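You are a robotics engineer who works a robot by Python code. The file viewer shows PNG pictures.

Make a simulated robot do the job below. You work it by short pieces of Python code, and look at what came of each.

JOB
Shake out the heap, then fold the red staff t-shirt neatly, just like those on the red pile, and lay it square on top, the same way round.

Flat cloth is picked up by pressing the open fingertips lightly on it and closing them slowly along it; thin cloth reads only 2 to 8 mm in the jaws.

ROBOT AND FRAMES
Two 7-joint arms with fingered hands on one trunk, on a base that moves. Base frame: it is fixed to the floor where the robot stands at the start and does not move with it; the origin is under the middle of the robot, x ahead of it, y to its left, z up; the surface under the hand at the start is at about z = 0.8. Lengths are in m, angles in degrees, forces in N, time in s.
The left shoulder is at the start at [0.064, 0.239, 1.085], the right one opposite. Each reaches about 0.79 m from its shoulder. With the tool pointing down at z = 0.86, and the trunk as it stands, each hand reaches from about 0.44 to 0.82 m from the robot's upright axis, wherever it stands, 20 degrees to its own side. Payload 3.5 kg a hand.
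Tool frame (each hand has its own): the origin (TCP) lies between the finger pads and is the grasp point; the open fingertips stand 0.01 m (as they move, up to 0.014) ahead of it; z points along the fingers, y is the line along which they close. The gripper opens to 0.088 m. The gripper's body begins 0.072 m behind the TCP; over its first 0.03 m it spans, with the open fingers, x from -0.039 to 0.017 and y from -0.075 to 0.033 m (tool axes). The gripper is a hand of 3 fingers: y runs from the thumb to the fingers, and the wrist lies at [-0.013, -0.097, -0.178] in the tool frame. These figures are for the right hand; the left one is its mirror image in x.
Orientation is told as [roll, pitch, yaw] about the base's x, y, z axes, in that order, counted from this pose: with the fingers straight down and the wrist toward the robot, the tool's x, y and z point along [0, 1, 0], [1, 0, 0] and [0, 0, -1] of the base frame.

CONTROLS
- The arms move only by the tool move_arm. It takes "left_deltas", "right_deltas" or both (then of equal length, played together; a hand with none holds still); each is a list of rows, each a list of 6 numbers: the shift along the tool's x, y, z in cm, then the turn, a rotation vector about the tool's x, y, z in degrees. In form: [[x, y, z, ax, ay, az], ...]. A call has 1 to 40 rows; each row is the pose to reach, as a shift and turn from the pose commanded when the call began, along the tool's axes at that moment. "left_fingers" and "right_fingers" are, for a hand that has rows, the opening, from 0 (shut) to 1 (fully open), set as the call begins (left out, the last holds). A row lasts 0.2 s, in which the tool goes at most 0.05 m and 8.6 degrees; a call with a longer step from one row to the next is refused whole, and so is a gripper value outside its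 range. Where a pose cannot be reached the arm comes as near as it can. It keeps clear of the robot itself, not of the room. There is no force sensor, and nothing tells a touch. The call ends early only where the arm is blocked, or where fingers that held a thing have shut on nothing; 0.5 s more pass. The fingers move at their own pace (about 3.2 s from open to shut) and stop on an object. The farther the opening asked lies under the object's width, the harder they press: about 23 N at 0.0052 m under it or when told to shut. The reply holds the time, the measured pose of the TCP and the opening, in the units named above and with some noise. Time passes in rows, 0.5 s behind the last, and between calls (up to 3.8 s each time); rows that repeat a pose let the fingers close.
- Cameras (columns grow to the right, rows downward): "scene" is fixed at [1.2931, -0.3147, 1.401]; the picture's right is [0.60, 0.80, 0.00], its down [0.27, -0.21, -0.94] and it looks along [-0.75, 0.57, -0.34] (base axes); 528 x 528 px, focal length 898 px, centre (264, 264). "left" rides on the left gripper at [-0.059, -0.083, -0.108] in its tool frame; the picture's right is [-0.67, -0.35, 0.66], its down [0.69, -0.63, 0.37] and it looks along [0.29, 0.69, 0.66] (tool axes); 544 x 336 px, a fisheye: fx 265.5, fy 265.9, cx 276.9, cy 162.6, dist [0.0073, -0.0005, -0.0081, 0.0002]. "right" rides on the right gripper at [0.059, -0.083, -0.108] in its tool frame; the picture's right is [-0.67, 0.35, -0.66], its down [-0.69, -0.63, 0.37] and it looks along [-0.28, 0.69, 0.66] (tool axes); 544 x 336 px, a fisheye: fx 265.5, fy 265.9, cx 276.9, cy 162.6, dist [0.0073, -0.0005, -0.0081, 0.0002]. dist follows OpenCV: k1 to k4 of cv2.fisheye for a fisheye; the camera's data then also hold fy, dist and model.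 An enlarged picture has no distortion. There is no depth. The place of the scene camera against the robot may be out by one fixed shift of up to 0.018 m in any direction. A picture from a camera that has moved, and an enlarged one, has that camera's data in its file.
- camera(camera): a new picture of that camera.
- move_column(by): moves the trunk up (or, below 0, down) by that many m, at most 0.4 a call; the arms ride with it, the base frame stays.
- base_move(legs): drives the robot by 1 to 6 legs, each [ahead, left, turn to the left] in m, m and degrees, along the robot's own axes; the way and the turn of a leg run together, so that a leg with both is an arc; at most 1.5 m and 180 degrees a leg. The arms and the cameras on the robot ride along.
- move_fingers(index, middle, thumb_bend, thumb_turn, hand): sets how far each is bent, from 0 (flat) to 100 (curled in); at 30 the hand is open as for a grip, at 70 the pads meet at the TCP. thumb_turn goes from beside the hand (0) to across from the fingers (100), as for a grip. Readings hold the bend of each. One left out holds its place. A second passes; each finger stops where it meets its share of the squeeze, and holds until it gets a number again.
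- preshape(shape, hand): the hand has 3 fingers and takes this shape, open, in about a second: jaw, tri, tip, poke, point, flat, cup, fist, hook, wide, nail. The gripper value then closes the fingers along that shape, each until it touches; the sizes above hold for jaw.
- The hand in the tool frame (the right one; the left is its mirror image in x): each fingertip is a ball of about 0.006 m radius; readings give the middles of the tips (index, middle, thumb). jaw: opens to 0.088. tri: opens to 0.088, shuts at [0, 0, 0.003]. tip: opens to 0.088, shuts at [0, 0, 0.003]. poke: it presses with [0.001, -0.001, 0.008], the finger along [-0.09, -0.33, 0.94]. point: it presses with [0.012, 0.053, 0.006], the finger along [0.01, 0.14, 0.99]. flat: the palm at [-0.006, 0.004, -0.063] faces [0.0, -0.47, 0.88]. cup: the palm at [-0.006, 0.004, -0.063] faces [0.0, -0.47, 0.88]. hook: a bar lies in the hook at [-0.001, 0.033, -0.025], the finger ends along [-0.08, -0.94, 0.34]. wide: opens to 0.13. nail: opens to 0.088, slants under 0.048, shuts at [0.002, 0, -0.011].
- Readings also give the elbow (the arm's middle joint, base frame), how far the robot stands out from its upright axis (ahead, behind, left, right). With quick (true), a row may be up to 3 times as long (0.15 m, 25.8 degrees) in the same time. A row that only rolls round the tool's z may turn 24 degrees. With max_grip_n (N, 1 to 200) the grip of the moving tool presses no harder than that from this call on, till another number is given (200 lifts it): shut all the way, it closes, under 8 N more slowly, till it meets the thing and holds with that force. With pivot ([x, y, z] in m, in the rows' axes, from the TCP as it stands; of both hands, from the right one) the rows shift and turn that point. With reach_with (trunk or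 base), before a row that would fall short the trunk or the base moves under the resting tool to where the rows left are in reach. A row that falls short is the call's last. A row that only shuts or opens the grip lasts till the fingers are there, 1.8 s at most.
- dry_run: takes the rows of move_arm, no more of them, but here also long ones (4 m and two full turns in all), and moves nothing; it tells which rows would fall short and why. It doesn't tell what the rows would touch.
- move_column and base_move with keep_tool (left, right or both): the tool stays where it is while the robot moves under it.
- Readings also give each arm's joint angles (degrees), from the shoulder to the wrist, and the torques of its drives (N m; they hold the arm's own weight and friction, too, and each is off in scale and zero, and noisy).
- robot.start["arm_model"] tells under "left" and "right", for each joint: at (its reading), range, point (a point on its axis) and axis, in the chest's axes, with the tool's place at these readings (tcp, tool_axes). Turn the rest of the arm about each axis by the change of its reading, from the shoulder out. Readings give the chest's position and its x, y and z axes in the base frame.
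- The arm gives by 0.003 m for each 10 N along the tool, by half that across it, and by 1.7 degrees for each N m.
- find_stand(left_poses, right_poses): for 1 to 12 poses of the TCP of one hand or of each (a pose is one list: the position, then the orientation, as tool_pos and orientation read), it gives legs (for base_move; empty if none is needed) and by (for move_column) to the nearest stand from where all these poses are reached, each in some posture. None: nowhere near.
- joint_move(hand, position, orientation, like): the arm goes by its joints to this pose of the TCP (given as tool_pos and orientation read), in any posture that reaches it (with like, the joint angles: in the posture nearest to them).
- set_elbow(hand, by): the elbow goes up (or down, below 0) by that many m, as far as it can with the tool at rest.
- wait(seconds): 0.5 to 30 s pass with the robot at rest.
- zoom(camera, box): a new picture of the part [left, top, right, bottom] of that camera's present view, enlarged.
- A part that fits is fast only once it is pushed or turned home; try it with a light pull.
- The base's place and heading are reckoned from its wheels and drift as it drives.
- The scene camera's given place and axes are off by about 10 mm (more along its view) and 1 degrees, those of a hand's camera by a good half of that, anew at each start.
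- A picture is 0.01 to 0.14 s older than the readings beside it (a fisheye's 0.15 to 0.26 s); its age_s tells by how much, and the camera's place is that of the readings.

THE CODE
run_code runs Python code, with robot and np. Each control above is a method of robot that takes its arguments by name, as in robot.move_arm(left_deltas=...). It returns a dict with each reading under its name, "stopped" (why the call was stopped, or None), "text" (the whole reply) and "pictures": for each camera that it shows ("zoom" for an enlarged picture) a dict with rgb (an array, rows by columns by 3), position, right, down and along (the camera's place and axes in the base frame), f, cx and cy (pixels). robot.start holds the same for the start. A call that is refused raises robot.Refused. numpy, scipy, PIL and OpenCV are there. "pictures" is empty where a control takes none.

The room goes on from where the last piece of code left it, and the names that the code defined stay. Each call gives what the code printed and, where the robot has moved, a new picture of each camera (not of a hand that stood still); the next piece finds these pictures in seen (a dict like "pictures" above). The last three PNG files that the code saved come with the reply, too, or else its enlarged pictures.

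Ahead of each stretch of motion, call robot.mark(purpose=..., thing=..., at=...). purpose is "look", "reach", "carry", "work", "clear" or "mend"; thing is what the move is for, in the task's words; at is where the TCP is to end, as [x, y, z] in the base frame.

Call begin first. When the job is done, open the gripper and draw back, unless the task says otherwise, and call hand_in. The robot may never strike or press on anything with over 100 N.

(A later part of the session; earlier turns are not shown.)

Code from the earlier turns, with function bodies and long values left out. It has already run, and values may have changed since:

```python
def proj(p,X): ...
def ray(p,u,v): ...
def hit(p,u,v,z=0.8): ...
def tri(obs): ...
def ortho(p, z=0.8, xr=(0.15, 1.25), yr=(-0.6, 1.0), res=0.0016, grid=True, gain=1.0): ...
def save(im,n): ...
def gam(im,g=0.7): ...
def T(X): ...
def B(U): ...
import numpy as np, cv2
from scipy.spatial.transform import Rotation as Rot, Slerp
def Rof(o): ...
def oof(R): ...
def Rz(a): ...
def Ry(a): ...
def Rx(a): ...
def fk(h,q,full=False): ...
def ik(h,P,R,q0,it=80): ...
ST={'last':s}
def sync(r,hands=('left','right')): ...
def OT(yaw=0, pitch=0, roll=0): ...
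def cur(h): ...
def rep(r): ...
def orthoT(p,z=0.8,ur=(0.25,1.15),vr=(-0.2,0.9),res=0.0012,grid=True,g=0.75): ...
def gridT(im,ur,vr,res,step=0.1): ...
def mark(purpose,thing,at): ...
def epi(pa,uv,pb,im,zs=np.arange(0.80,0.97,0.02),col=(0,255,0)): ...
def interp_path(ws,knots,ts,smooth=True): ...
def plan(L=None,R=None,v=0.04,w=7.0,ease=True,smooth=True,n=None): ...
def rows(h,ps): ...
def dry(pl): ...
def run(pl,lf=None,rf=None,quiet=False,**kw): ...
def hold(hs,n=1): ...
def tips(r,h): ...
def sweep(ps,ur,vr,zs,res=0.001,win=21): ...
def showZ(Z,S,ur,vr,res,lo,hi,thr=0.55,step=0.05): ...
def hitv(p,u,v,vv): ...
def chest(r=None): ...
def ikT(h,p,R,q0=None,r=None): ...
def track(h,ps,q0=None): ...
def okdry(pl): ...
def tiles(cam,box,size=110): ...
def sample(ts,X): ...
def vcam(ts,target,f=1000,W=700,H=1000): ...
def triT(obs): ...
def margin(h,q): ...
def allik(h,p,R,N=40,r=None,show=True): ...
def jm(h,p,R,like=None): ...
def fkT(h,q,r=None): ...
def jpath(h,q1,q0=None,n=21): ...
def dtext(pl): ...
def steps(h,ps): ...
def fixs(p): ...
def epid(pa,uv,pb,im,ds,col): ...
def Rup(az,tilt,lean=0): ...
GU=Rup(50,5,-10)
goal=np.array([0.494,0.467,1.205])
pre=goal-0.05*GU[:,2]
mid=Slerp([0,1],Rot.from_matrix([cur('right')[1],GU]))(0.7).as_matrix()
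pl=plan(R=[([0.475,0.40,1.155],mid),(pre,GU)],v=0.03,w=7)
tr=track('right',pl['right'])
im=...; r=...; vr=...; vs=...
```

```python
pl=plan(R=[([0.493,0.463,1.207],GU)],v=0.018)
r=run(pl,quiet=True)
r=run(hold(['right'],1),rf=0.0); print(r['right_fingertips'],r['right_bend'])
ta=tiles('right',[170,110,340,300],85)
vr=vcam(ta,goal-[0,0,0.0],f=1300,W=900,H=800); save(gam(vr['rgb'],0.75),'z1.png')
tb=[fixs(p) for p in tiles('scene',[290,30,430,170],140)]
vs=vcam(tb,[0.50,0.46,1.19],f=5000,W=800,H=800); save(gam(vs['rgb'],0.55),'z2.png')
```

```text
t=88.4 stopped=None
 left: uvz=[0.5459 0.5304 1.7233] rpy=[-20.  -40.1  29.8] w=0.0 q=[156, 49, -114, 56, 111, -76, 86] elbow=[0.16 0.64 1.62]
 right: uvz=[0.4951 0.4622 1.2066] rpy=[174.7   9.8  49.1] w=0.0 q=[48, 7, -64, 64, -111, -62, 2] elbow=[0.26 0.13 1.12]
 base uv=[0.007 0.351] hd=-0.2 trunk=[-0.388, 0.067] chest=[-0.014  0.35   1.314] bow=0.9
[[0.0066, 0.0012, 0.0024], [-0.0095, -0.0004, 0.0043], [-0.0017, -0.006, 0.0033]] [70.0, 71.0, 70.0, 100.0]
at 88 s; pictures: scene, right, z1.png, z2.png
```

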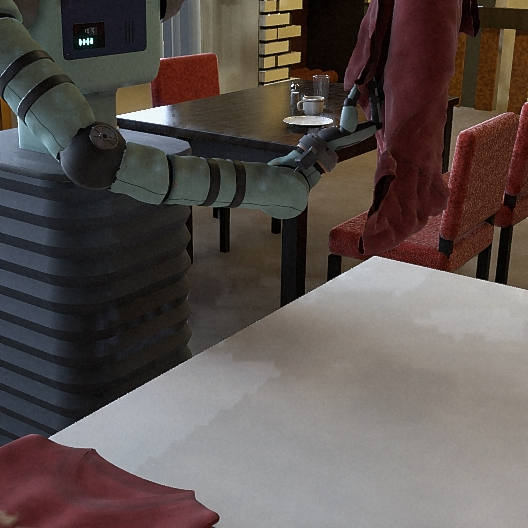

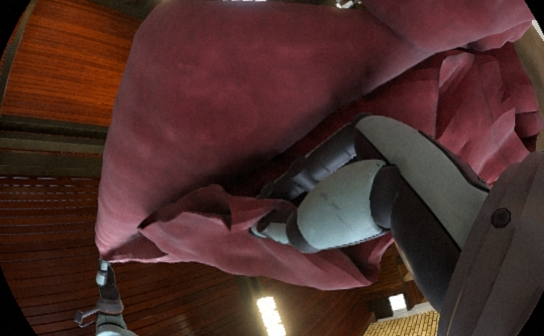

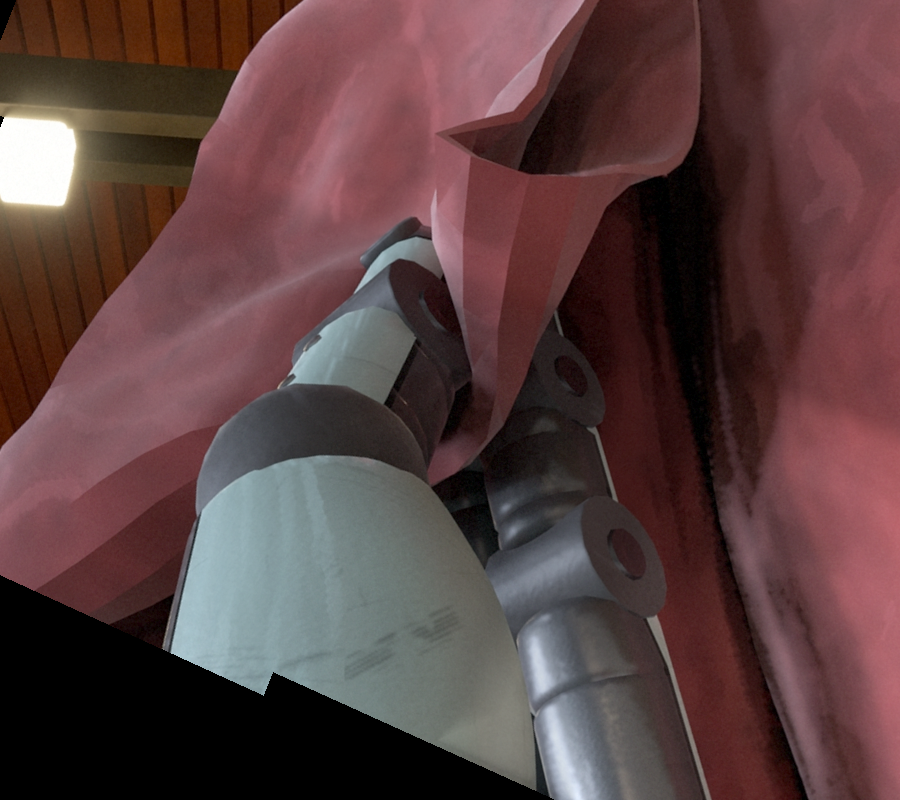

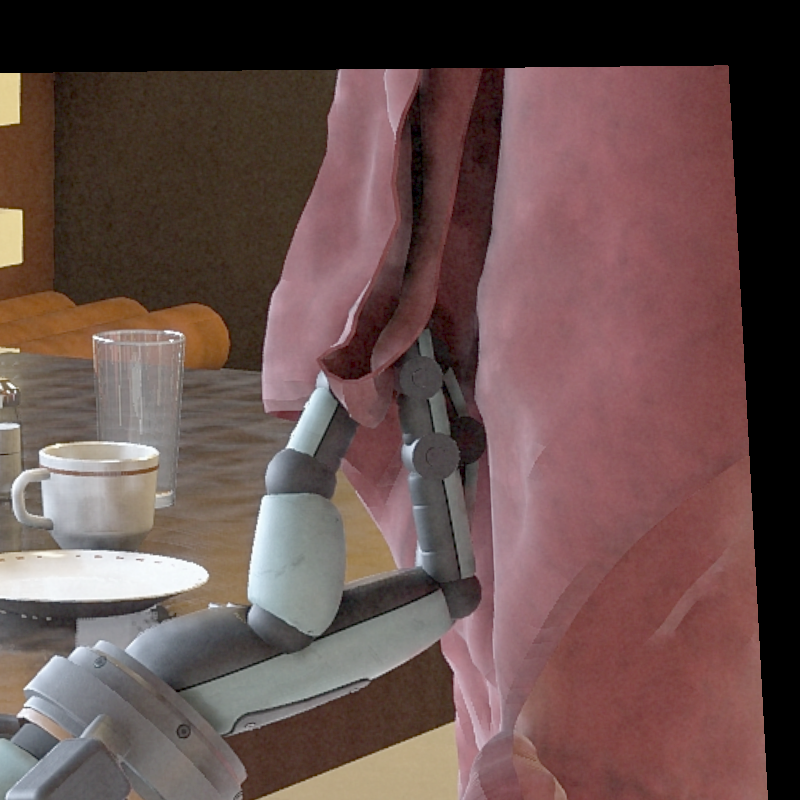

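```python
Lw=[([0.52,0.60,1.68],OT(12,-35,-18)),([0.47,0.63,1.52],OT(0,-25,-12))]
for Rw in ([([0.48,0.25,1.32],OT(15,0,125)),([0.47,0.12,1.57],OT(0,-10,60))],
           [([0.48,0.25,1.32],OT(0,-20,115)),([0.47,0.12,1.57],OT(0,-25,55))],
           [([0.48,0.25,1.32],OT(30,10,115)),([0.47,0.12,1.57],OT(10,-10,60))],
           [([0.48,0.25,1.32],OT(-10,0,125)),([0.47,0.12,1.57],OT(-10,-20,60))]):
    pl=plan(L=Lw,R=Rw,v=0.03,w=6)
    d=[np.linalg.norm(a[0]-b[0]) for a,b in zip(pl['left'],pl['right'])]
    print(len(d),np.round([min(d),max(d)],3),[q.round().astype(int).tolist()[4:] for q,e in track('right',pl['right'])[::4]],okdry(pl))
    ext={'left':pl['left']+[(np.array([0.36,0.64,1.1]),OT(0,0,-10)),(np.array([0.7,0.64,0.9]),OT(0,0,-10))],
         'right':pl['right']+[(np.array([0.36,0.13,1.17]),OT(0,0,50)),(np.array([0.7,0.13,0.95]),OT(0,0,45))]}
    print('   ext',okdry(ext))
```

```text
DRY 24 right hand would fall short: row 23, 24 (row 23: joint 3, 5 at its end (1 is at the shoulder); short by 0.01 m and 2.0 degrees; another posture of the arm reaches the last pose; with reach_with the robot looks for a place from which the rows are in reach)
left fingertips at the last pose, as now bent (base frame): [[0.241, 0.741, 1.522], [0.239, 0.755, 1.519], [0.232, 0.745, 1.517]]
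right fingertips at the last pose, as now bent (base frame): [[0.404, 0.271, 1.573], [0.408, 0.265, 1.559], [0.4, 0.266, 1.566]]
24 [0.488 0.52 ] [[-111, -61, 0], [-114, -50, -18], [-116, -41, -31], [-121, -32, -34], [-145, -27, -8], [-162, -38, 16]] False
DRY 26 left hand would fall short: row 26 (row 26: joint 3 at its end (1 is at the shoulder); short by 0.027 m and 0.0 degrees; the last pose is in reach with the trunk moved by -0.15 m; with reach_with the robot looks for a place from which the rows are in reach)
right hand would fall short: row 23, 24, 25, 26 (row 23: joint 3, 5 at its end (1 is at the shoulder); short by 0.01 m and 2.0 degrees; the last pose is in reach with the trunk moved by -0.2 m; with reach_with the robot looks for a place from which the rows are in reach)
left fingertips at the last pose, as now bent (base frame): [[0.455, 0.825, 0.902], [0.451, 0.839, 0.898], [0.445, 0.829, 0.9]]
right fingertips at the last pose, as now bent (base frame): [[0.621, 0.357, 0.952], [0.623, 0.348, 0.941], [0.616, 0.35, 0.947]]
   ext False
DRY 27 right hand would fall short: row 26, 27 (row 26: joint 3, 5 at its end (1 is at the shoulder); short by 0.02 m and 4.0 degrees; another posture of the arm reaches the last pose; with reach_with the robot looks for a place from which the rows are in reach)
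left fingertips at the last pose, as now bent (base frame): [[0.241, 0.741, 1.522], [0.239, 0.755, 1.519], [0.232, 0.745, 1.517]]
right fingertips at the last pose, as now bent (base frame): [[0.403, 0.271, 1.572], [0.41, 0.265, 1.56], [0.401, 0.266, 1.564]]
27 [0.476 0.524] [[-112, -62, 0], [-114, -56, -18], [-117, -48, -38], [-118, -39, -56], [-119, -27, -68], [-129, -15, -52], [-162, -27, -5]] False
DRY 29 left hand would fall short: row 29 (row 29: joint 3 at its end (1 is at the shoulder); short by 0.027 m and 0.0 degrees; the last pose is in reach with the trunk moved by -0.15 m; with reach_with the robot looks for a place from which the rows are in reach)
right hand would fall short: row 26, 27, 28, 29 (row 26: joint 3, 5 at its end (1 is at the shoulder); short by 0.02 m and 4.0 degrees; the last pose is in reach with the trunk moved by -0.2 m; with reach_with the robot looks for a place from which the rows are in reach)
left fingertips at the last pose, as now bent (base frame): [[0.455, 0.825, 0.902], [0.451, 0.839, 0.898], [0.445, 0.829, 0.9]]
right fingertips at the last pose, as now bent (base frame): [[0.621, 0.357, 0.952], [0.623, 0.348, 0.941], [0.616, 0.35, 0.947]]
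   ext False
23 [0.485 0.52 ] [[-112, -61, 1], [-118, -53, -6], [-126, -49, -4], [-139, -47, 3], [-159, -47, 18], [-162, -58, 23]] True
DRY 25 left hand would fall short: row 25 (row 25: joint 3 at its end (1 is at the shoulder); short by 0.027 m and 0.0 degrees; the last pose is in reach with the trunk moved by -0.15 m; with reach_with the robot looks for a place from which the rows are in reach)
right hand would fall short: row 24, 25 (row 24: joint 3, 5 at its end (1 is at the shoulder); short by 0.347 m and 18.0 degrees; the last pose is in reach with the trunk moved by -0.2 m; with reach_with the robot looks for a place from which the rows are in reach)
left fingertips at the last pose, as now bent (base frame): [[0.455, 0.825, 0.902], [0.451, 0.839, 0.898], [0.445, 0.829, 0.9]]
right fingertips at the last pose, as now bent (base frame): [[0.621, 0.357, 0.952], [0.623, 0.348, 0.941], [0.616, 0.35, 0.947]]
   ext False
26 [0.482 0.521] [[-111, -61, -1], [-109, -45, -31], [-102, -28, -66], [-66, -18, -123], [-36, -21, -136], [-16, -3, -155], [-46, 26, -143]] True
DRY 28 left hand would fall short: row 28 (row 28: joint 3 at its end (1 is at the shoulder); short by 0.027 m and 0.0 degrees; the last pose is in reach with the trunk moved by -0.15 m; with reach_with the robot looks for a place from which the rows are in reach)
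right hand would fall short: row 28 (row 28: the arm is stretched; short by 0.043 m and 1.0 degrees; the last pose is in reach with the trunk moved by -0.2 m; with reach_with the robot looks for a place from which the rows are in reach)
left fingertips at the last pose, as now bent (base frame): [[0.455, 0.825, 0.902], [0.451, 0.839, 0.898], [0.445, 0.829, 0.9]]
right fingertips at the last pose, as now bent (base frame): [[0.621, 0.357, 0.952], [0.623, 0.348, 0.941], [0.616, 0.35, 0.947]]
   ext False
at 88 s; pictures: scene
```

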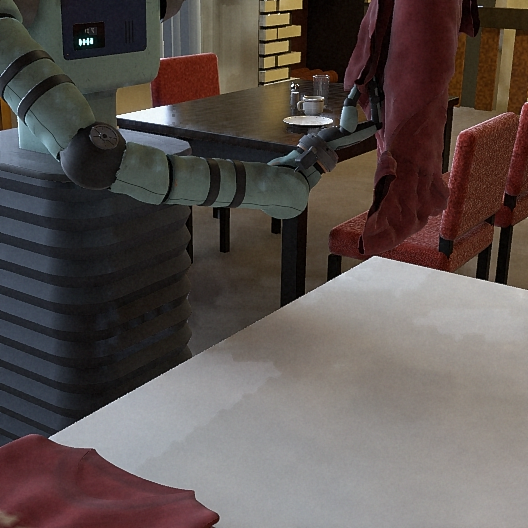

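```python
Rw=[([0.48,0.25,1.32],OT(-10,0,125)),([0.47,0.12,1.57],OT(-10,-20,60))]
pl=plan(L=Lw,R=Rw,v=0.03,w=6)
mark('work','shake out and spread the red staff t-shirt',[0.47,0.12,1.57])
r=run(pl); print(r['left_fingertips'],r['right_fingertips'])
tb=[fixs(p) for p in tiles('scene',[160,0,480,340],170)]
vs=vcam(tb,[0.47,0.35,1.1],f=2200,W=900,H=900); save(gam(vs['rgb'],0.55),'z2.png')
```

```text
t=95.0 stopped=None
 left: uvz=[0.4684 0.6292 1.5237] rpy=[-12.1 -25.    0. ] w=0.0 q=[149, 93, -109, 104, 117, -68, 63] elbow=[0.1  0.83 1.51]
 right: uvz=[0.4707 0.1197 1.5693] rpy=[ 60.2 -20.2 -10.3] w=0.0 q=[156, 94, -125, 102, -55, 32, -140] elbow=[ 0.08 -0.13  1.51]
 base uv=[0.007 0.351] hd=-0.2 trunk=[-0.388, 0.067] chest=[-0.015  0.349  1.314] bow=0.8
[[-0.0058, -0.0001, 0.0025], [0.0092, 0.0009, 0.0041], [0.0012, -0.0079, 0.0028]] [[0.0066, 0.0012, 0.0024], [-0.009, 0.0012, 0.0042], [-0.0007, -0.0048, 0.0033]]
at 95 s; pictures: scene, right, left, z2.png
```

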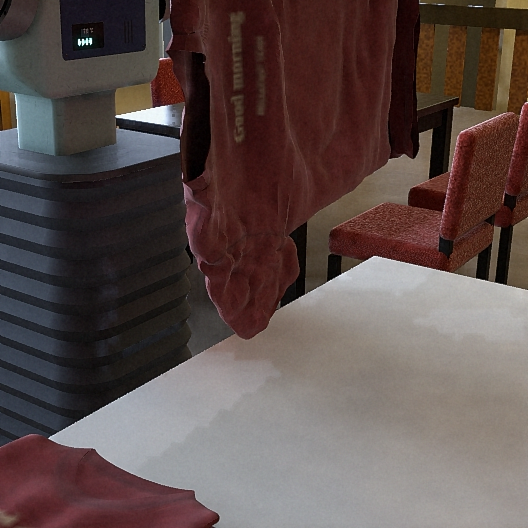

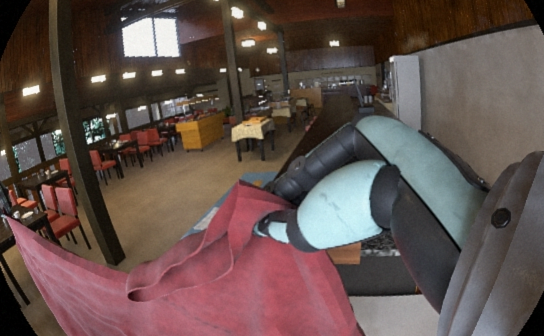

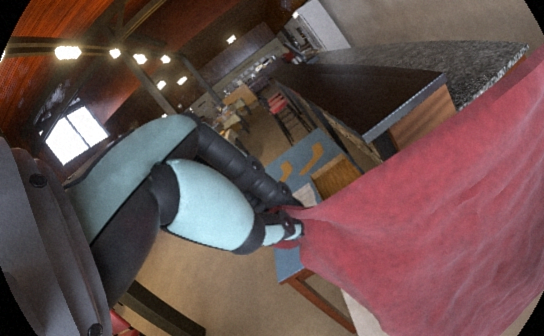

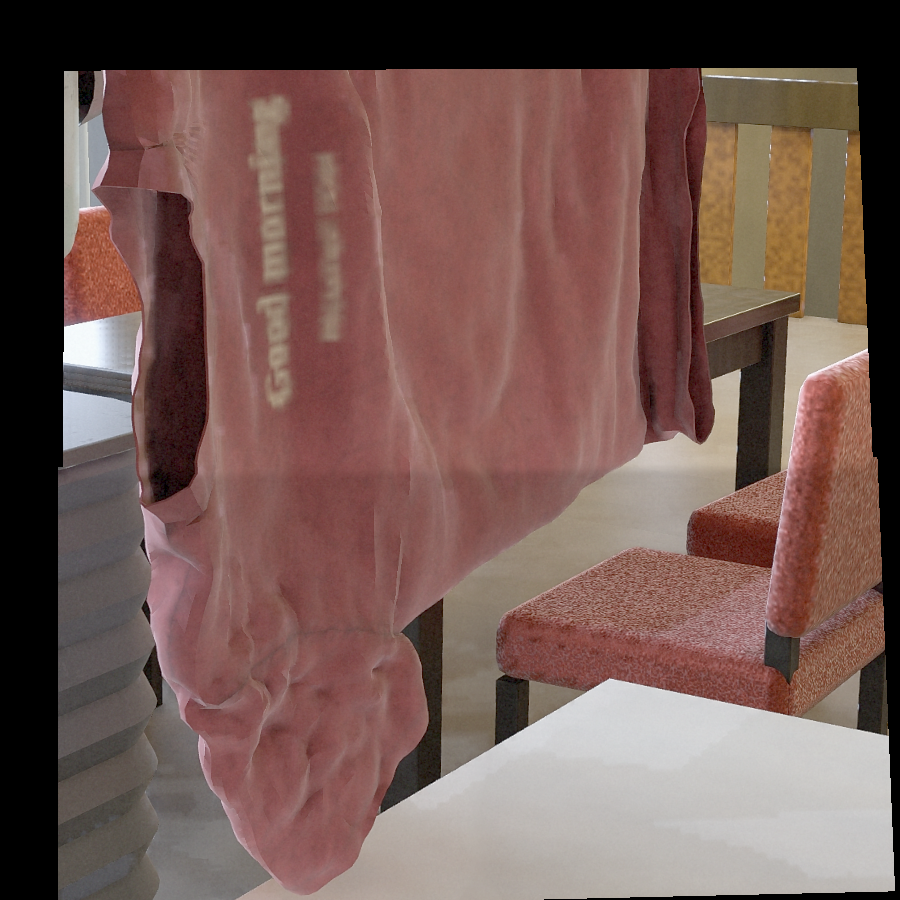

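```python
def planeU(ts,u0,vr_,zr,res=0.001):
    vs_=np.arange(vr_[1],vr_[0],-res); zs=np.arange(zr[1],zr[0],-res)
    V,Z=np.meshgrid(vs_,zs)
    return sample(ts,B(np.stack([np.full_like(V,u0),V,Z],-1)))
tb=[fixs(p) for p in tiles('scene',[160,0,480,345],175)]
im=gridT(gam(planeU(tb,0.47,(-0.1,0.8),(0.8,1.65)),0.55),(0.8,1.65),(-0.1,0.8),0.001); save(im,'z1.png')
tr_=tiles('right',[0,170,380,336],130)
im=gridT(gam(planeU(tr_,0.47,(-0.1,0.8),(0.8,1.65)),0.8),(0.8,1.65),(-0.1,0.8),0.001); save(im,'z2.png')
print(ST['last']['left_joint torques'],ST['last']['right_joint torques'])
```

```text
[5.99, -4.18, 7.41, -2.56, -0.16, 0.25, 0.15] [8.18, -5.96, 5.73, -3.83, 0.11, -0.74, 0.0]
at 99 s; pictures: z1.png, z2.png
```

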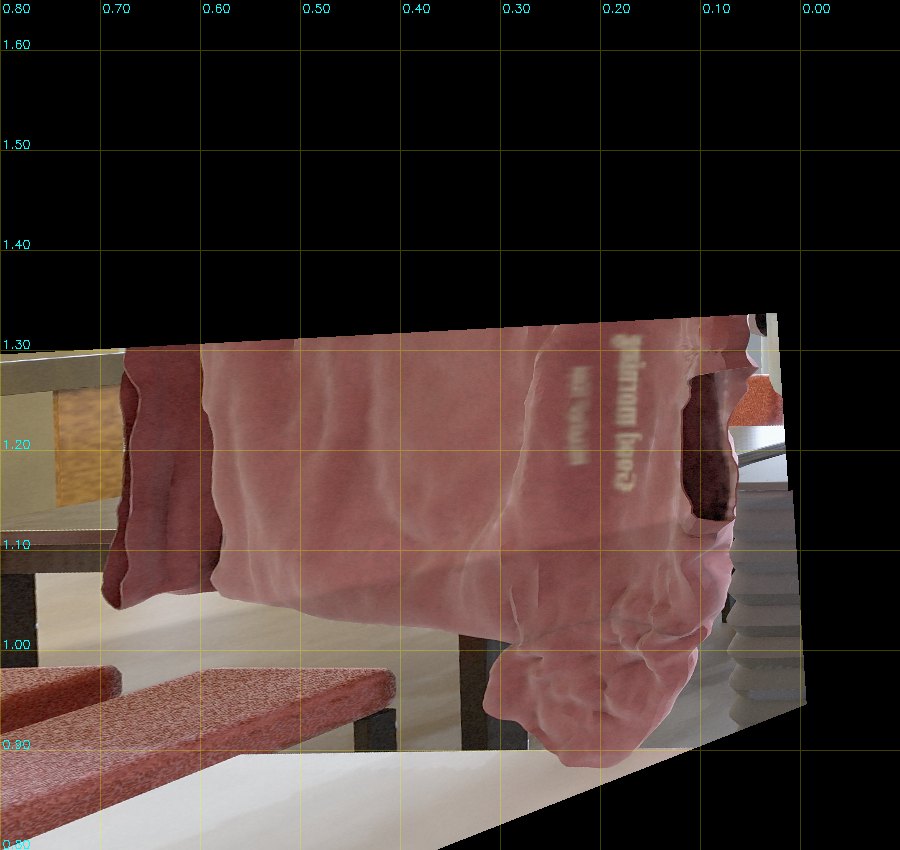

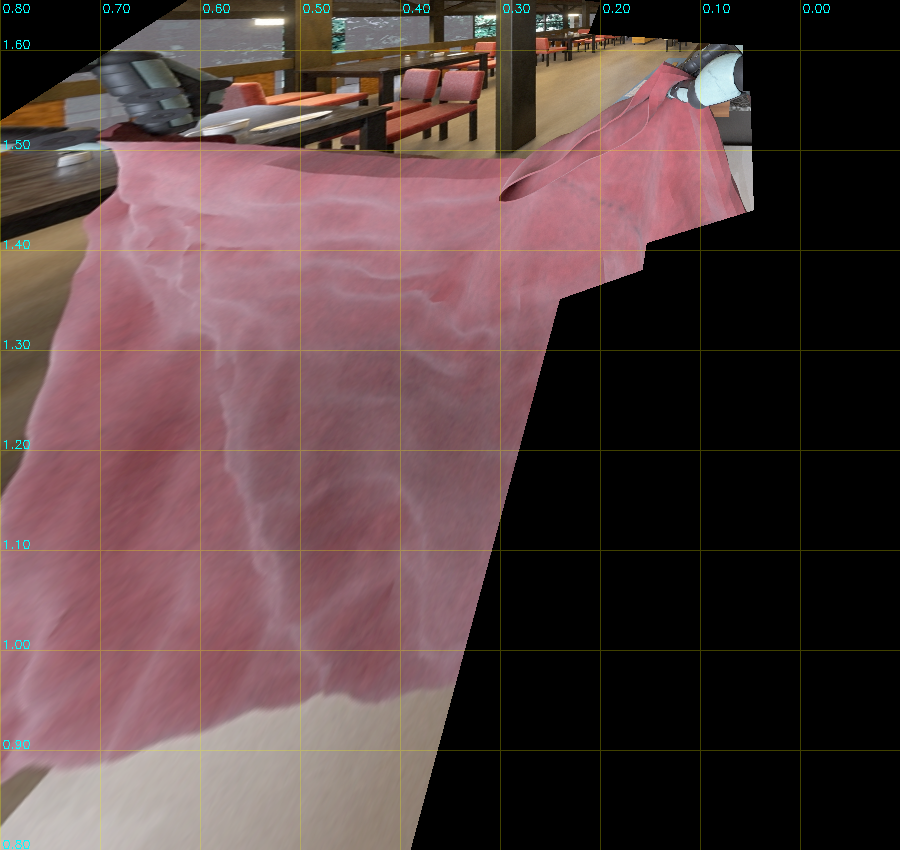

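```python
RL=cur('left')[1]; RR=cur('right')[1]
pL=np.array([0.48,0.622,1.50]); pR=np.array([0.48,0.125,1.595])
offs=[[0,0,-0.02],[-0.02,0,-0.06]]
for k in range(3): offs+=[[0.03,0,0.06],[-0.025,0,-0.06]]
offs+=[[0,0,-0.02],[0,0,-0.02]]
pl={'left':[(pL+o,RL) for o in offs],'right':[(pR+o,RR) for o in offs]}
mark('work','shake out the red staff t-shirt',pR)
if okdry(pl):
    r=run(pl,quick=True); print(r['left_fingertips'],r['right_fingertips'])
    tb=[fixs(p) for p in tiles('scene',[160,0,480,345],175)]
    vs=vcam(tb,[0.47,0.35,1.1],f=2200,W=900,H=900); save(gam(vs['rgb'],0.55),'z2.png')
```

```text
t=102.0 stopped=None
 left: uvz=[0.4786 0.6205 1.4836] rpy=[-12.1 -25.    0. ] w=0.0 q=[147, 94, -111, 110, 110, -62, 67] elbow=[0.1  0.83 1.5 ]
 right: uvz=[0.48   0.1248 1.5745] rpy=[ 60.2 -20.2 -10.3] w=0.0 q=[146, 94, -113, 100, -60, 34, -137] elbow=[ 0.1  -0.13  1.5 ]
 base uv=[0.007 0.351] hd=-0.2 trunk=[-0.388, 0.067] chest=[-0.014  0.349  1.313] bow=0.9
[[-0.0058, -0.0001, 0.0025], [0.0092, 0.0009, 0.0041], [0.0012, -0.0079, 0.0028]] [[0.0066, 0.0012, 0.0024], [-0.009, 0.0012, 0.0042], [-0.0007, -0.0048, 0.0033]]
at 102 s; pictures: scene, right, left, z2.png
```

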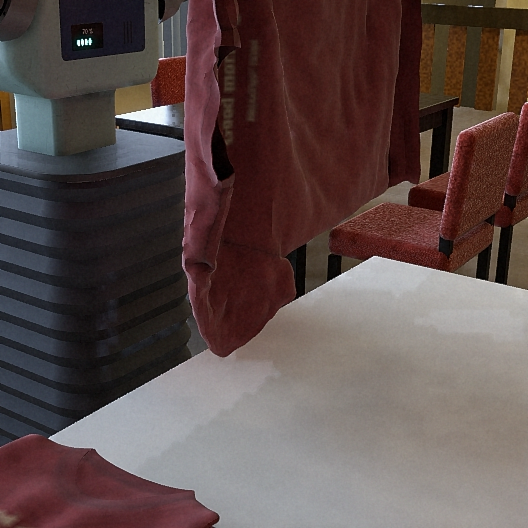

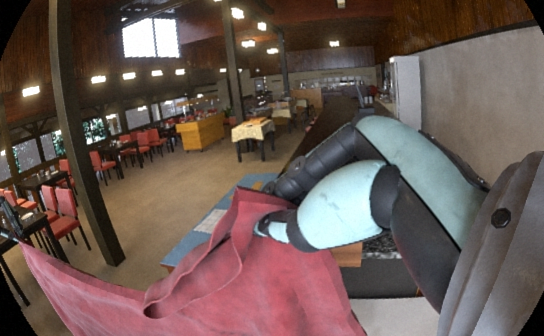

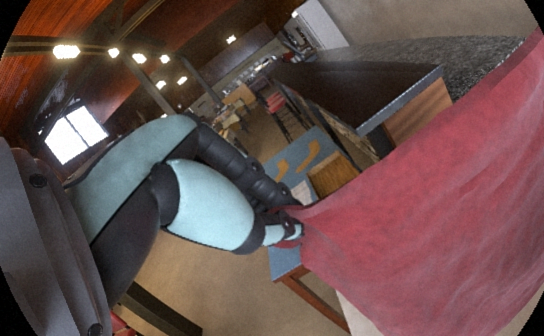

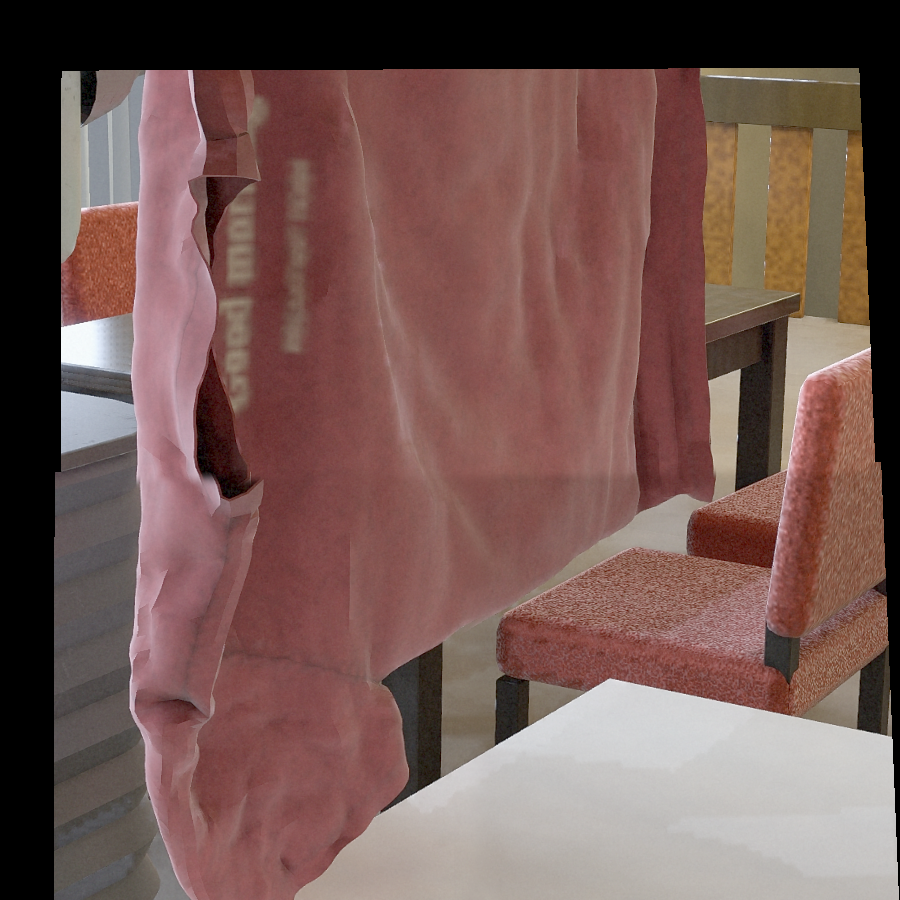

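```python
pl=plan(L=[([0.46,0.632,1.53],OT(0,-20,-10))],R=[([0.46,0.118,1.55],OT(-35,-10,65))],v=0.015,w=4)
print(track('right',pl['right'])[-1])
mark('work','spread the red staff t-shirt flat',[0.46,0.118,1.55])
if okdry(pl):
    r=run(pl)
    tb=[fixs(p) for p in tiles('scene',[150,0,480,365],185)]
    vs=vcam(tb,[0.47,0.33,1.08],f=2100,W=900,H=900); save(gam(vs['rgb'],0.55),'z2.png')
```

```text
(array([ 164.78682867,   94.72719733, -127.62120842,  116.44226704,
       -111.06890341,   47.87371176,  -75.09896083]), np.float64(0.00010230402648575969))
t=104.5 stopped=None
 left: uvz=[0.4586 0.6311 1.5334] rpy=[-10.1 -20.2   0.1] w=0.0 q=[151, 90, -109, 99, 124, -76, 63] elbow=[0.1  0.82 1.52]
 right: uvz=[0.4603 0.1177 1.5483] rpy=[ 65.4 -10.1 -35.1] w=0.0 q=[150, 98, -110, 118, -114, 53, -77] elbow=[ 0.08 -0.14  1.49]
 base uv=[0.007 0.351] hd=-0.2 trunk=[-0.388, 0.067] chest=[-0.015  0.349  1.313] bow=0.8
at 105 s; pictures: scene, right, left, z2.png
```

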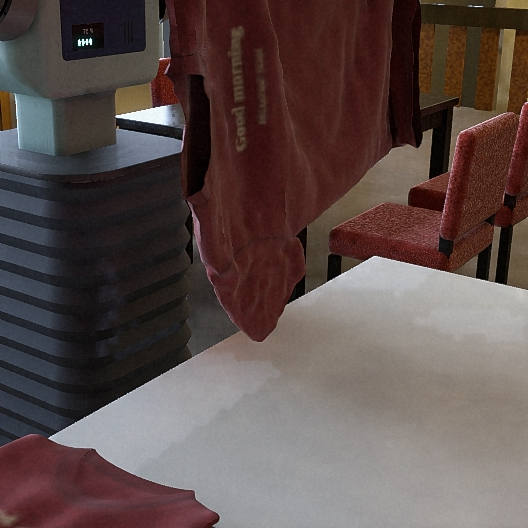

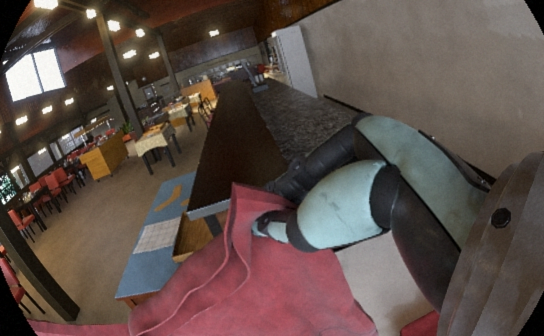

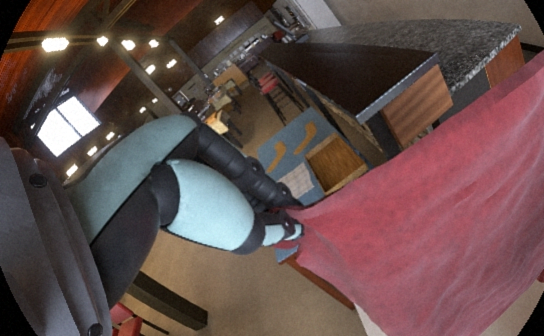

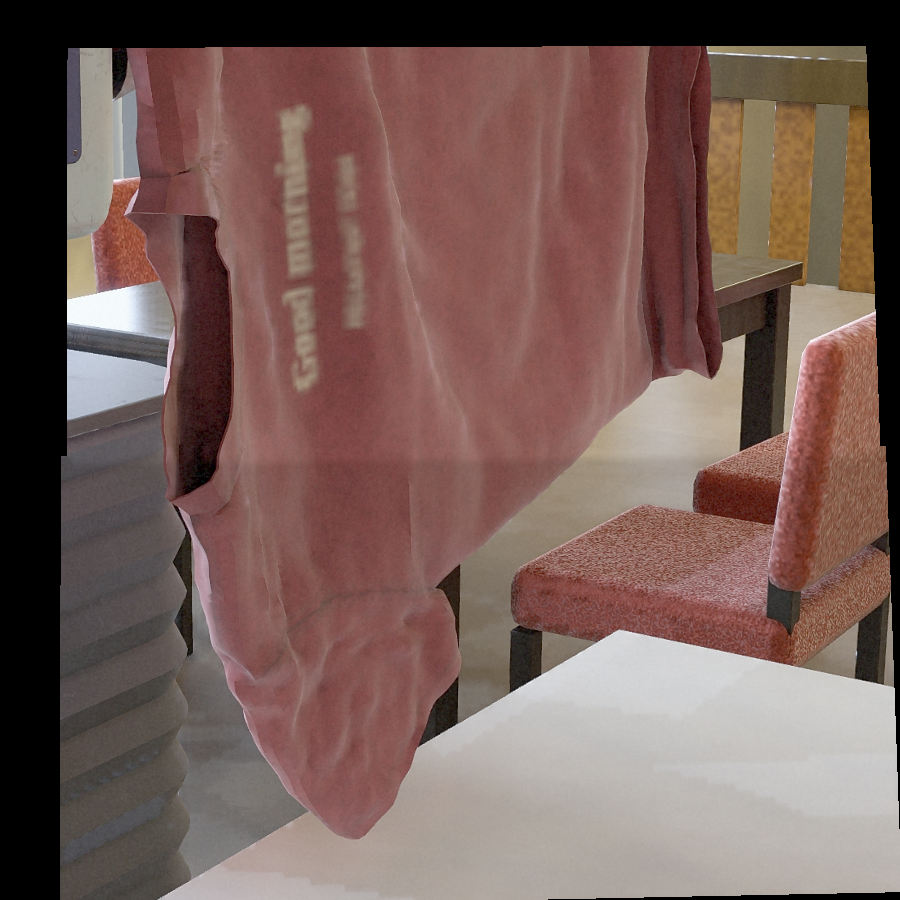

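```python
Lw=[([0.295,0.655,1.47],OT(0,-10,-10)),([0.295,0.655,1.22],OT(0,0,-10)),([0.34,0.655,1.02],OT(0,0,-8)),([0.45,0.655,0.96],OT(0,0,-5))]
Rw=[([0.295,0.143,1.51],OT(-25,-5,60)),([0.295,0.143,1.265],OT(-20,0,55)),([0.345,0.144,1.075],OT(-15,0,50)),([0.49,0.146,1.01],OT(-10,0,45))]
pl=plan(L=Lw,R=Rw,v=0.03,w=5)
print(len(pl['left']),okdry(pl))
for h in pl: print([(q.round().astype(int).tolist(),round(e,3)) for q,e in track(h,pl[h])[::5]])
```

```text
DRY 29 left hand would fall short: row 15, 16, 17, 18, 19, 20, 21, 25, 26, 27, 28, 29 (row 15: joint 1, 4 at its end (1 is at the shoulder); short by 0.007 m and 0.0 degrees; another posture of the arm reaches the last pose; with reach_with the robot looks for a place from which the rows are in reach)
right hand would fall short: row 11, 12, 13, 14, 15, 16, 17, 18, 19, 20, 21, 22, 23, 24, 25, 26, 27, 28, 29 (row 11: joint 4 at its end (1 is at the shoulder); short by 0.016 m and 0.0 degrees; another posture of the arm reaches the last pose; with reach_with the robot looks for a place from which the rows are in reach)
left fingertips at the last pose, as now bent (base frame): [[0.213, 0.758, 0.961], [0.209, 0.772, 0.959], [0.203, 0.762, 0.96]]
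right fingertips at the last pose, as now bent (base frame): [[0.418, 0.304, 1.011], [0.419, 0.294, 1.001], [0.412, 0.299, 1.007]]
29 False
[([152, 92, -109, 100, 125, -78, 63], np.float64(0.0)), ([166, 112, -106, 121, 143, -108, 82], np.float64(0.0)), ([161, 125, -113, 138, 134, -103, 82], np.float64(0.0)), ([159, 145, -143, 142, 104, -97, 75], np.float64(0.055)), ([107, 101, -145, 142, 26, -42, 114], np.float64(0.006)), ([89, 78, -134, 123, 13, -40, 135], np.float64(0.0))]
[([151, 98, -110, 119, -113, 55, -78], np.float64(0.0)), ([165, 114, -102, 137, -101, 76, -90], np.float64(0.0)), ([168, 129, -118, 142, -107, 75, -93], np.float64(0.075)), ([121, 145, -121, 142, -120, 42, -100], np.float64(0.206)), ([135, 125, -145, 142, -162, 23, -50], np.float64(0.197)), ([9, 64, -32, 123, -154, 37, -104], np.float64(0.0))]
at 106 s; pictures: scene
```

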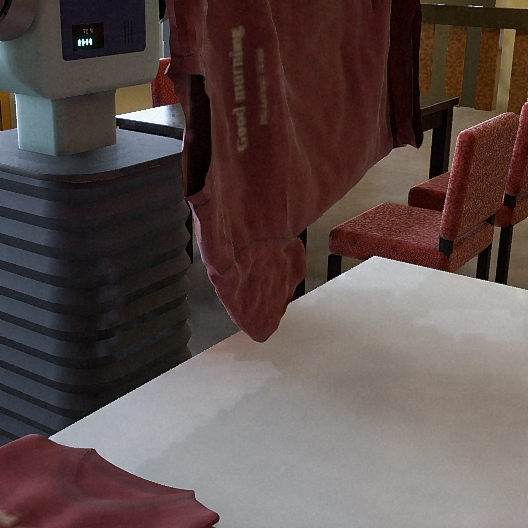

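```python
mark('carry','lay the red staff t-shirt face down on the table',[0.97,0.155,0.86])
r=robot.base_move(legs=[[-0.17,0.035,0]]); sync(r); rep(r)
tb=[fixs(p) for p in tiles('scene',[40,0,400,365],185)]
vs=vcam(tb,[0.29,0.36,1.08],f=2200,W=900,H=900); save(gam(vs['rgb'],0.55),'z2.png')
```

```text
t=108.5 stopped=None
 left: uvz=[0.284  0.6668 1.5342] rpy=[-10.1 -20.3   0.1] w=0.0 q=[151, 90, -109, 99, 124, -76, 63] elbow=[-0.07  0.85  1.52]
 right: uvz=[0.2851 0.1534 1.5496] rpy=[ 65.4 -10.2 -35. ] w=0.0 q=[150, 98, -110, 118, -114, 53, -77] elbow=[-0.09 -0.11  1.49]
 base uv=[-0.164  0.387] hd=-0.5 trunk=[-0.387, 0.067] chest=[-0.19   0.385  1.313] bow=0.7
at 109 s; pictures: scene, right, left, z2.png
```

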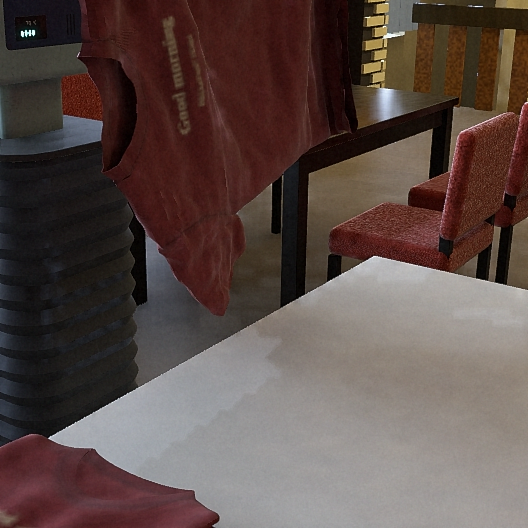

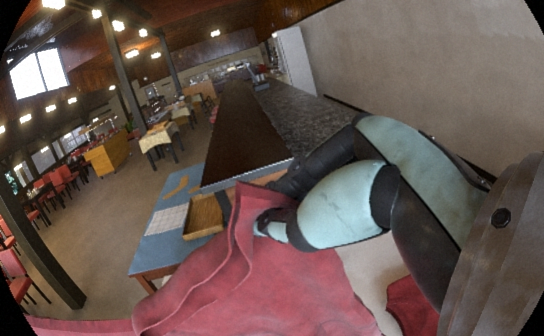

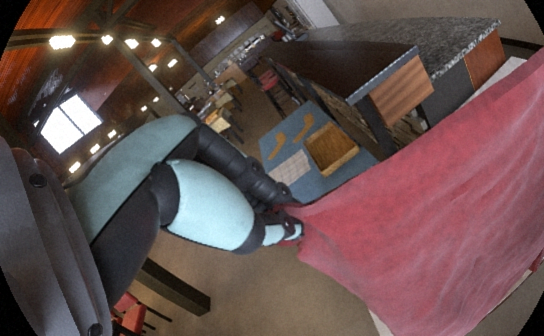

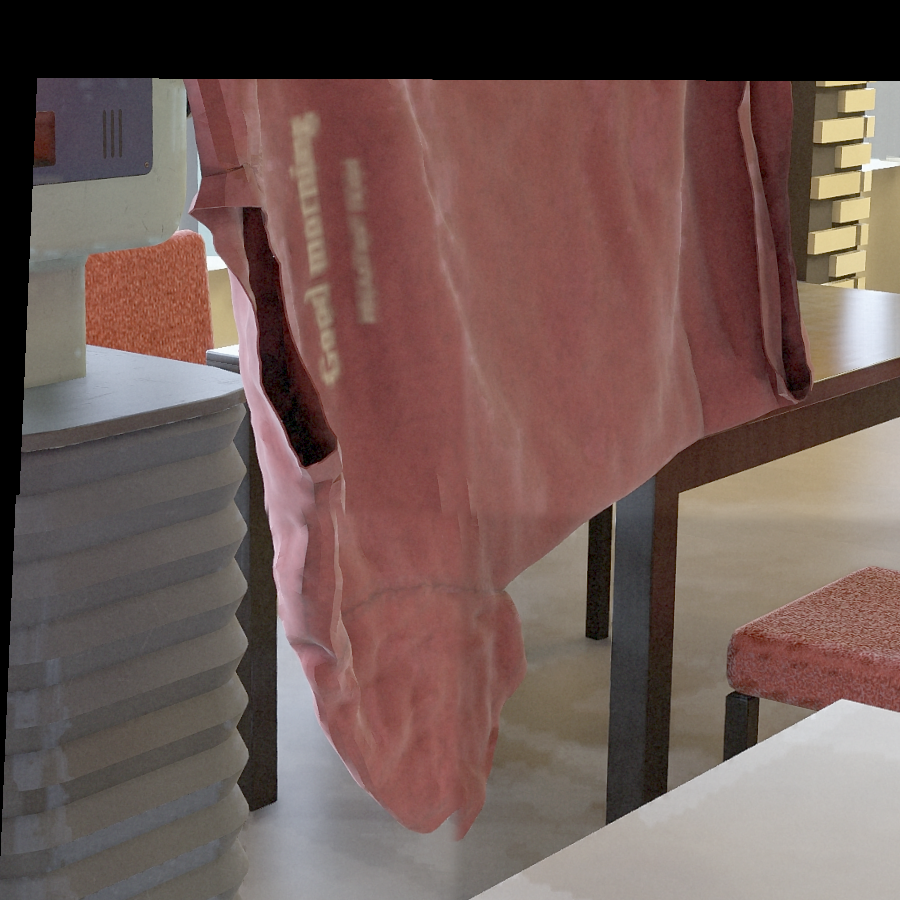

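```python
r=robot.wait(seconds=1.5)
r=robot.move_column(by=-0.30); sync(r); rep(r)
tb=[fixs(p) for p in tiles('scene',[30,0,400,440],190)]
vs=vcam(tb,[0.29,0.36,1.0],f=1900,W=900,H=950); save(gam(vs['rgb'],0.55),'z2.png')
```

```text
t=118.5 stopped=None
 left: uvz=[0.2854 0.6661 1.2357] rpy=[ -9.9 -20.4   0.1] w=0.0 q=[142, 98, -51, 106, 138, -119, 89] elbow=[0.06 0.87 1.14]
 right: uvz=[0.2863 0.1527 1.2507] rpy=[ 65.3 -10.3 -35.1] w=0.0 q=[119, 106, -32, 124, -115, 87, -92] elbow=[ 0.02 -0.13  1.11]
 base uv=[-0.164  0.387] hd=-0.5 trunk=[-0.087, 0.367] chest=[-0.085  0.384  0.994] bow=20.3
at 119 s; pictures: scene, right, left, z2.png
```

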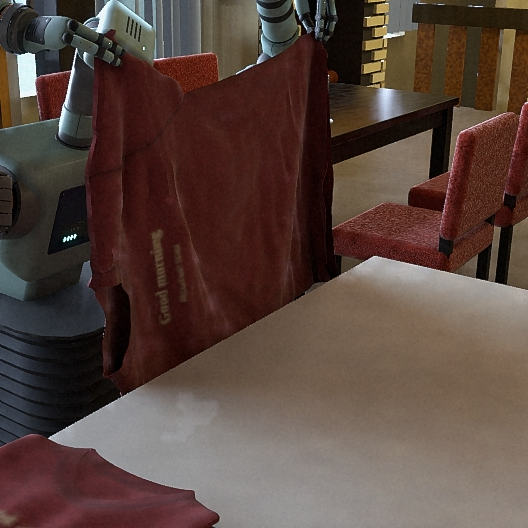

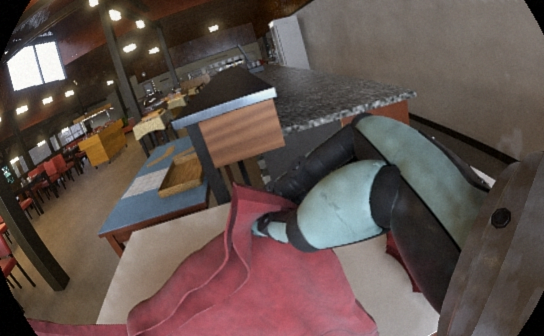

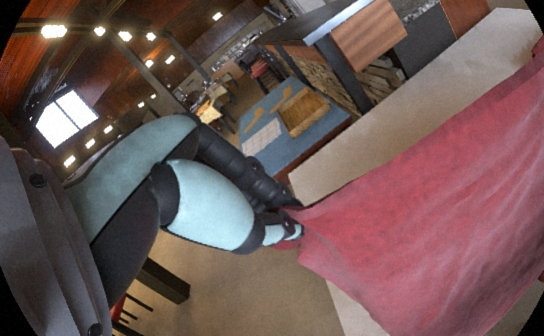

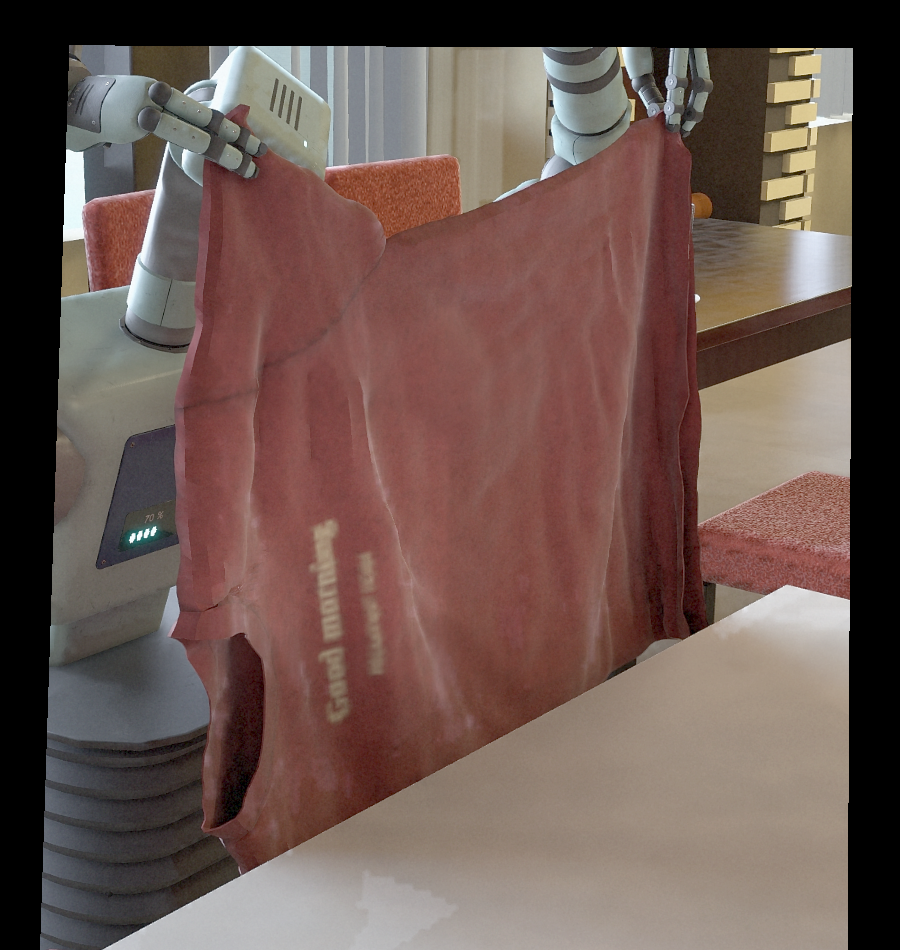

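```python
Lw=[([0.29,0.666,1.05],OT(0,-15,-10)),([0.345,0.666,0.96],OT(0,-10,-8))]
Rw=[([0.29,0.154,1.095],OT(-28,-10,58)),([0.36,0.155,1.015],OT(-20,-5,52))]
pl=plan(L=Lw,R=Rw,v=0.025,w=5)
if okdry(pl):
    r=run(pl)
    tb=[fixs(p) for p in tiles('scene',[30,130,400,440],190)]
    vs=vcam(tb,[0.34,0.36,0.88],f=2200,W=950,H=750); save(gam(vs['rgb'],0.55),'z2.png')
```

```text
t=123.4 stopped=None
 left: uvz=[0.3462 0.6648 0.9576] rpy=[-8.3 -9.8  0.2] w=0.0 q=[109, 112, -69, 135, 99, -68, 80] elbow=[0.01 0.9  1.09]
 right: uvz=[0.3616 0.1562 1.0121] rpy=[ 52.1  -4.7 -19.8] w=0.0 q=[70, 117, -34, 134, -109, 34, -84] elbow=[-0.01 -0.13  1.11]
 base uv=[-0.164  0.387] hd=-0.5 trunk=[-0.087, 0.367] chest=[-0.084  0.384  0.994] bow=20.4
at 124 s; pictures: scene, right, left, z2.png
```

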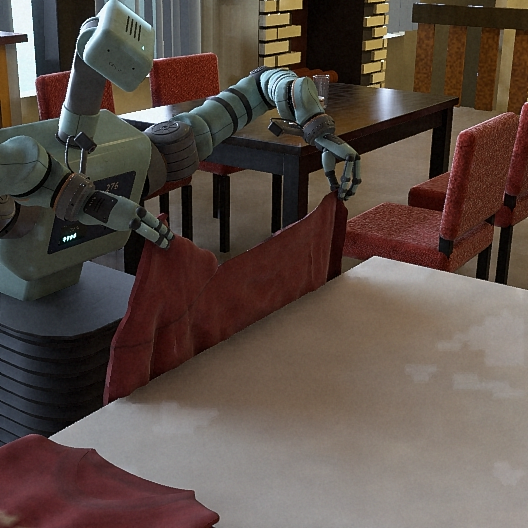

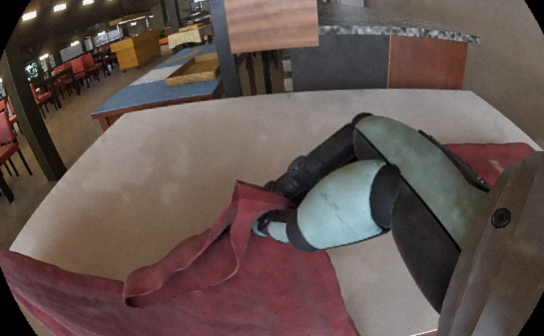

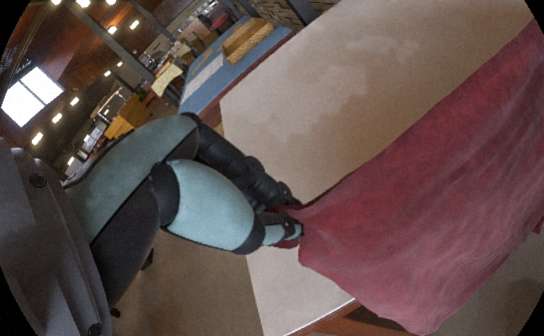

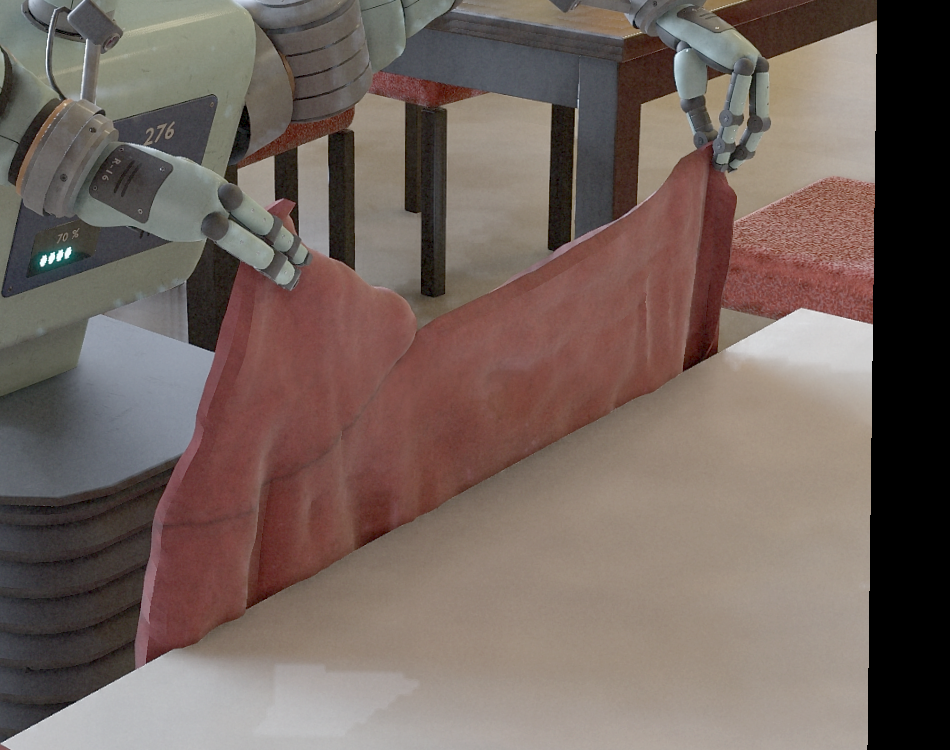

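```python
Lw=[([0.44,0.667,0.875],OT(0,-5,-5)),([0.58,0.667,0.84],OT(0,0,-5))]
Rw=[([0.49,0.156,0.92],OT(-12,0,48)),([0.665,0.158,0.855],OT(-8,0,42))]
pl=plan(L=Lw,R=Rw,v=0.022,w=5)
if okdry(pl):
    r=run(pl)
    tb=[fixs(p) for p in tiles('scene',[60,200,460,480],200)]
    vs=vcam(tb,[0.48,0.36,0.82],f=2000,W=950,H=650); save(gam(vs['rgb'],0.55),'z2.png')
```

```text
DRY 18 right hand would fall short: row 17, 18 (row 17: joint 7 at its end (1 is at the shoulder); short by 0.007 m and 0.0 degrees; another posture of the arm reaches the last pose; with reach_with the robot looks for a place from which the rows are in reach)
left fingertips at the last pose, as now bent (base frame): [[0.335, 0.812, 0.835], [0.331, 0.826, 0.832], [0.325, 0.816, 0.834]]
right fingertips at the last pose, as now bent (base frame): [[0.578, 0.374, 0.854], [0.579, 0.363, 0.844], [0.573, 0.368, 0.85]]
at 126 s; pictures: scene
```

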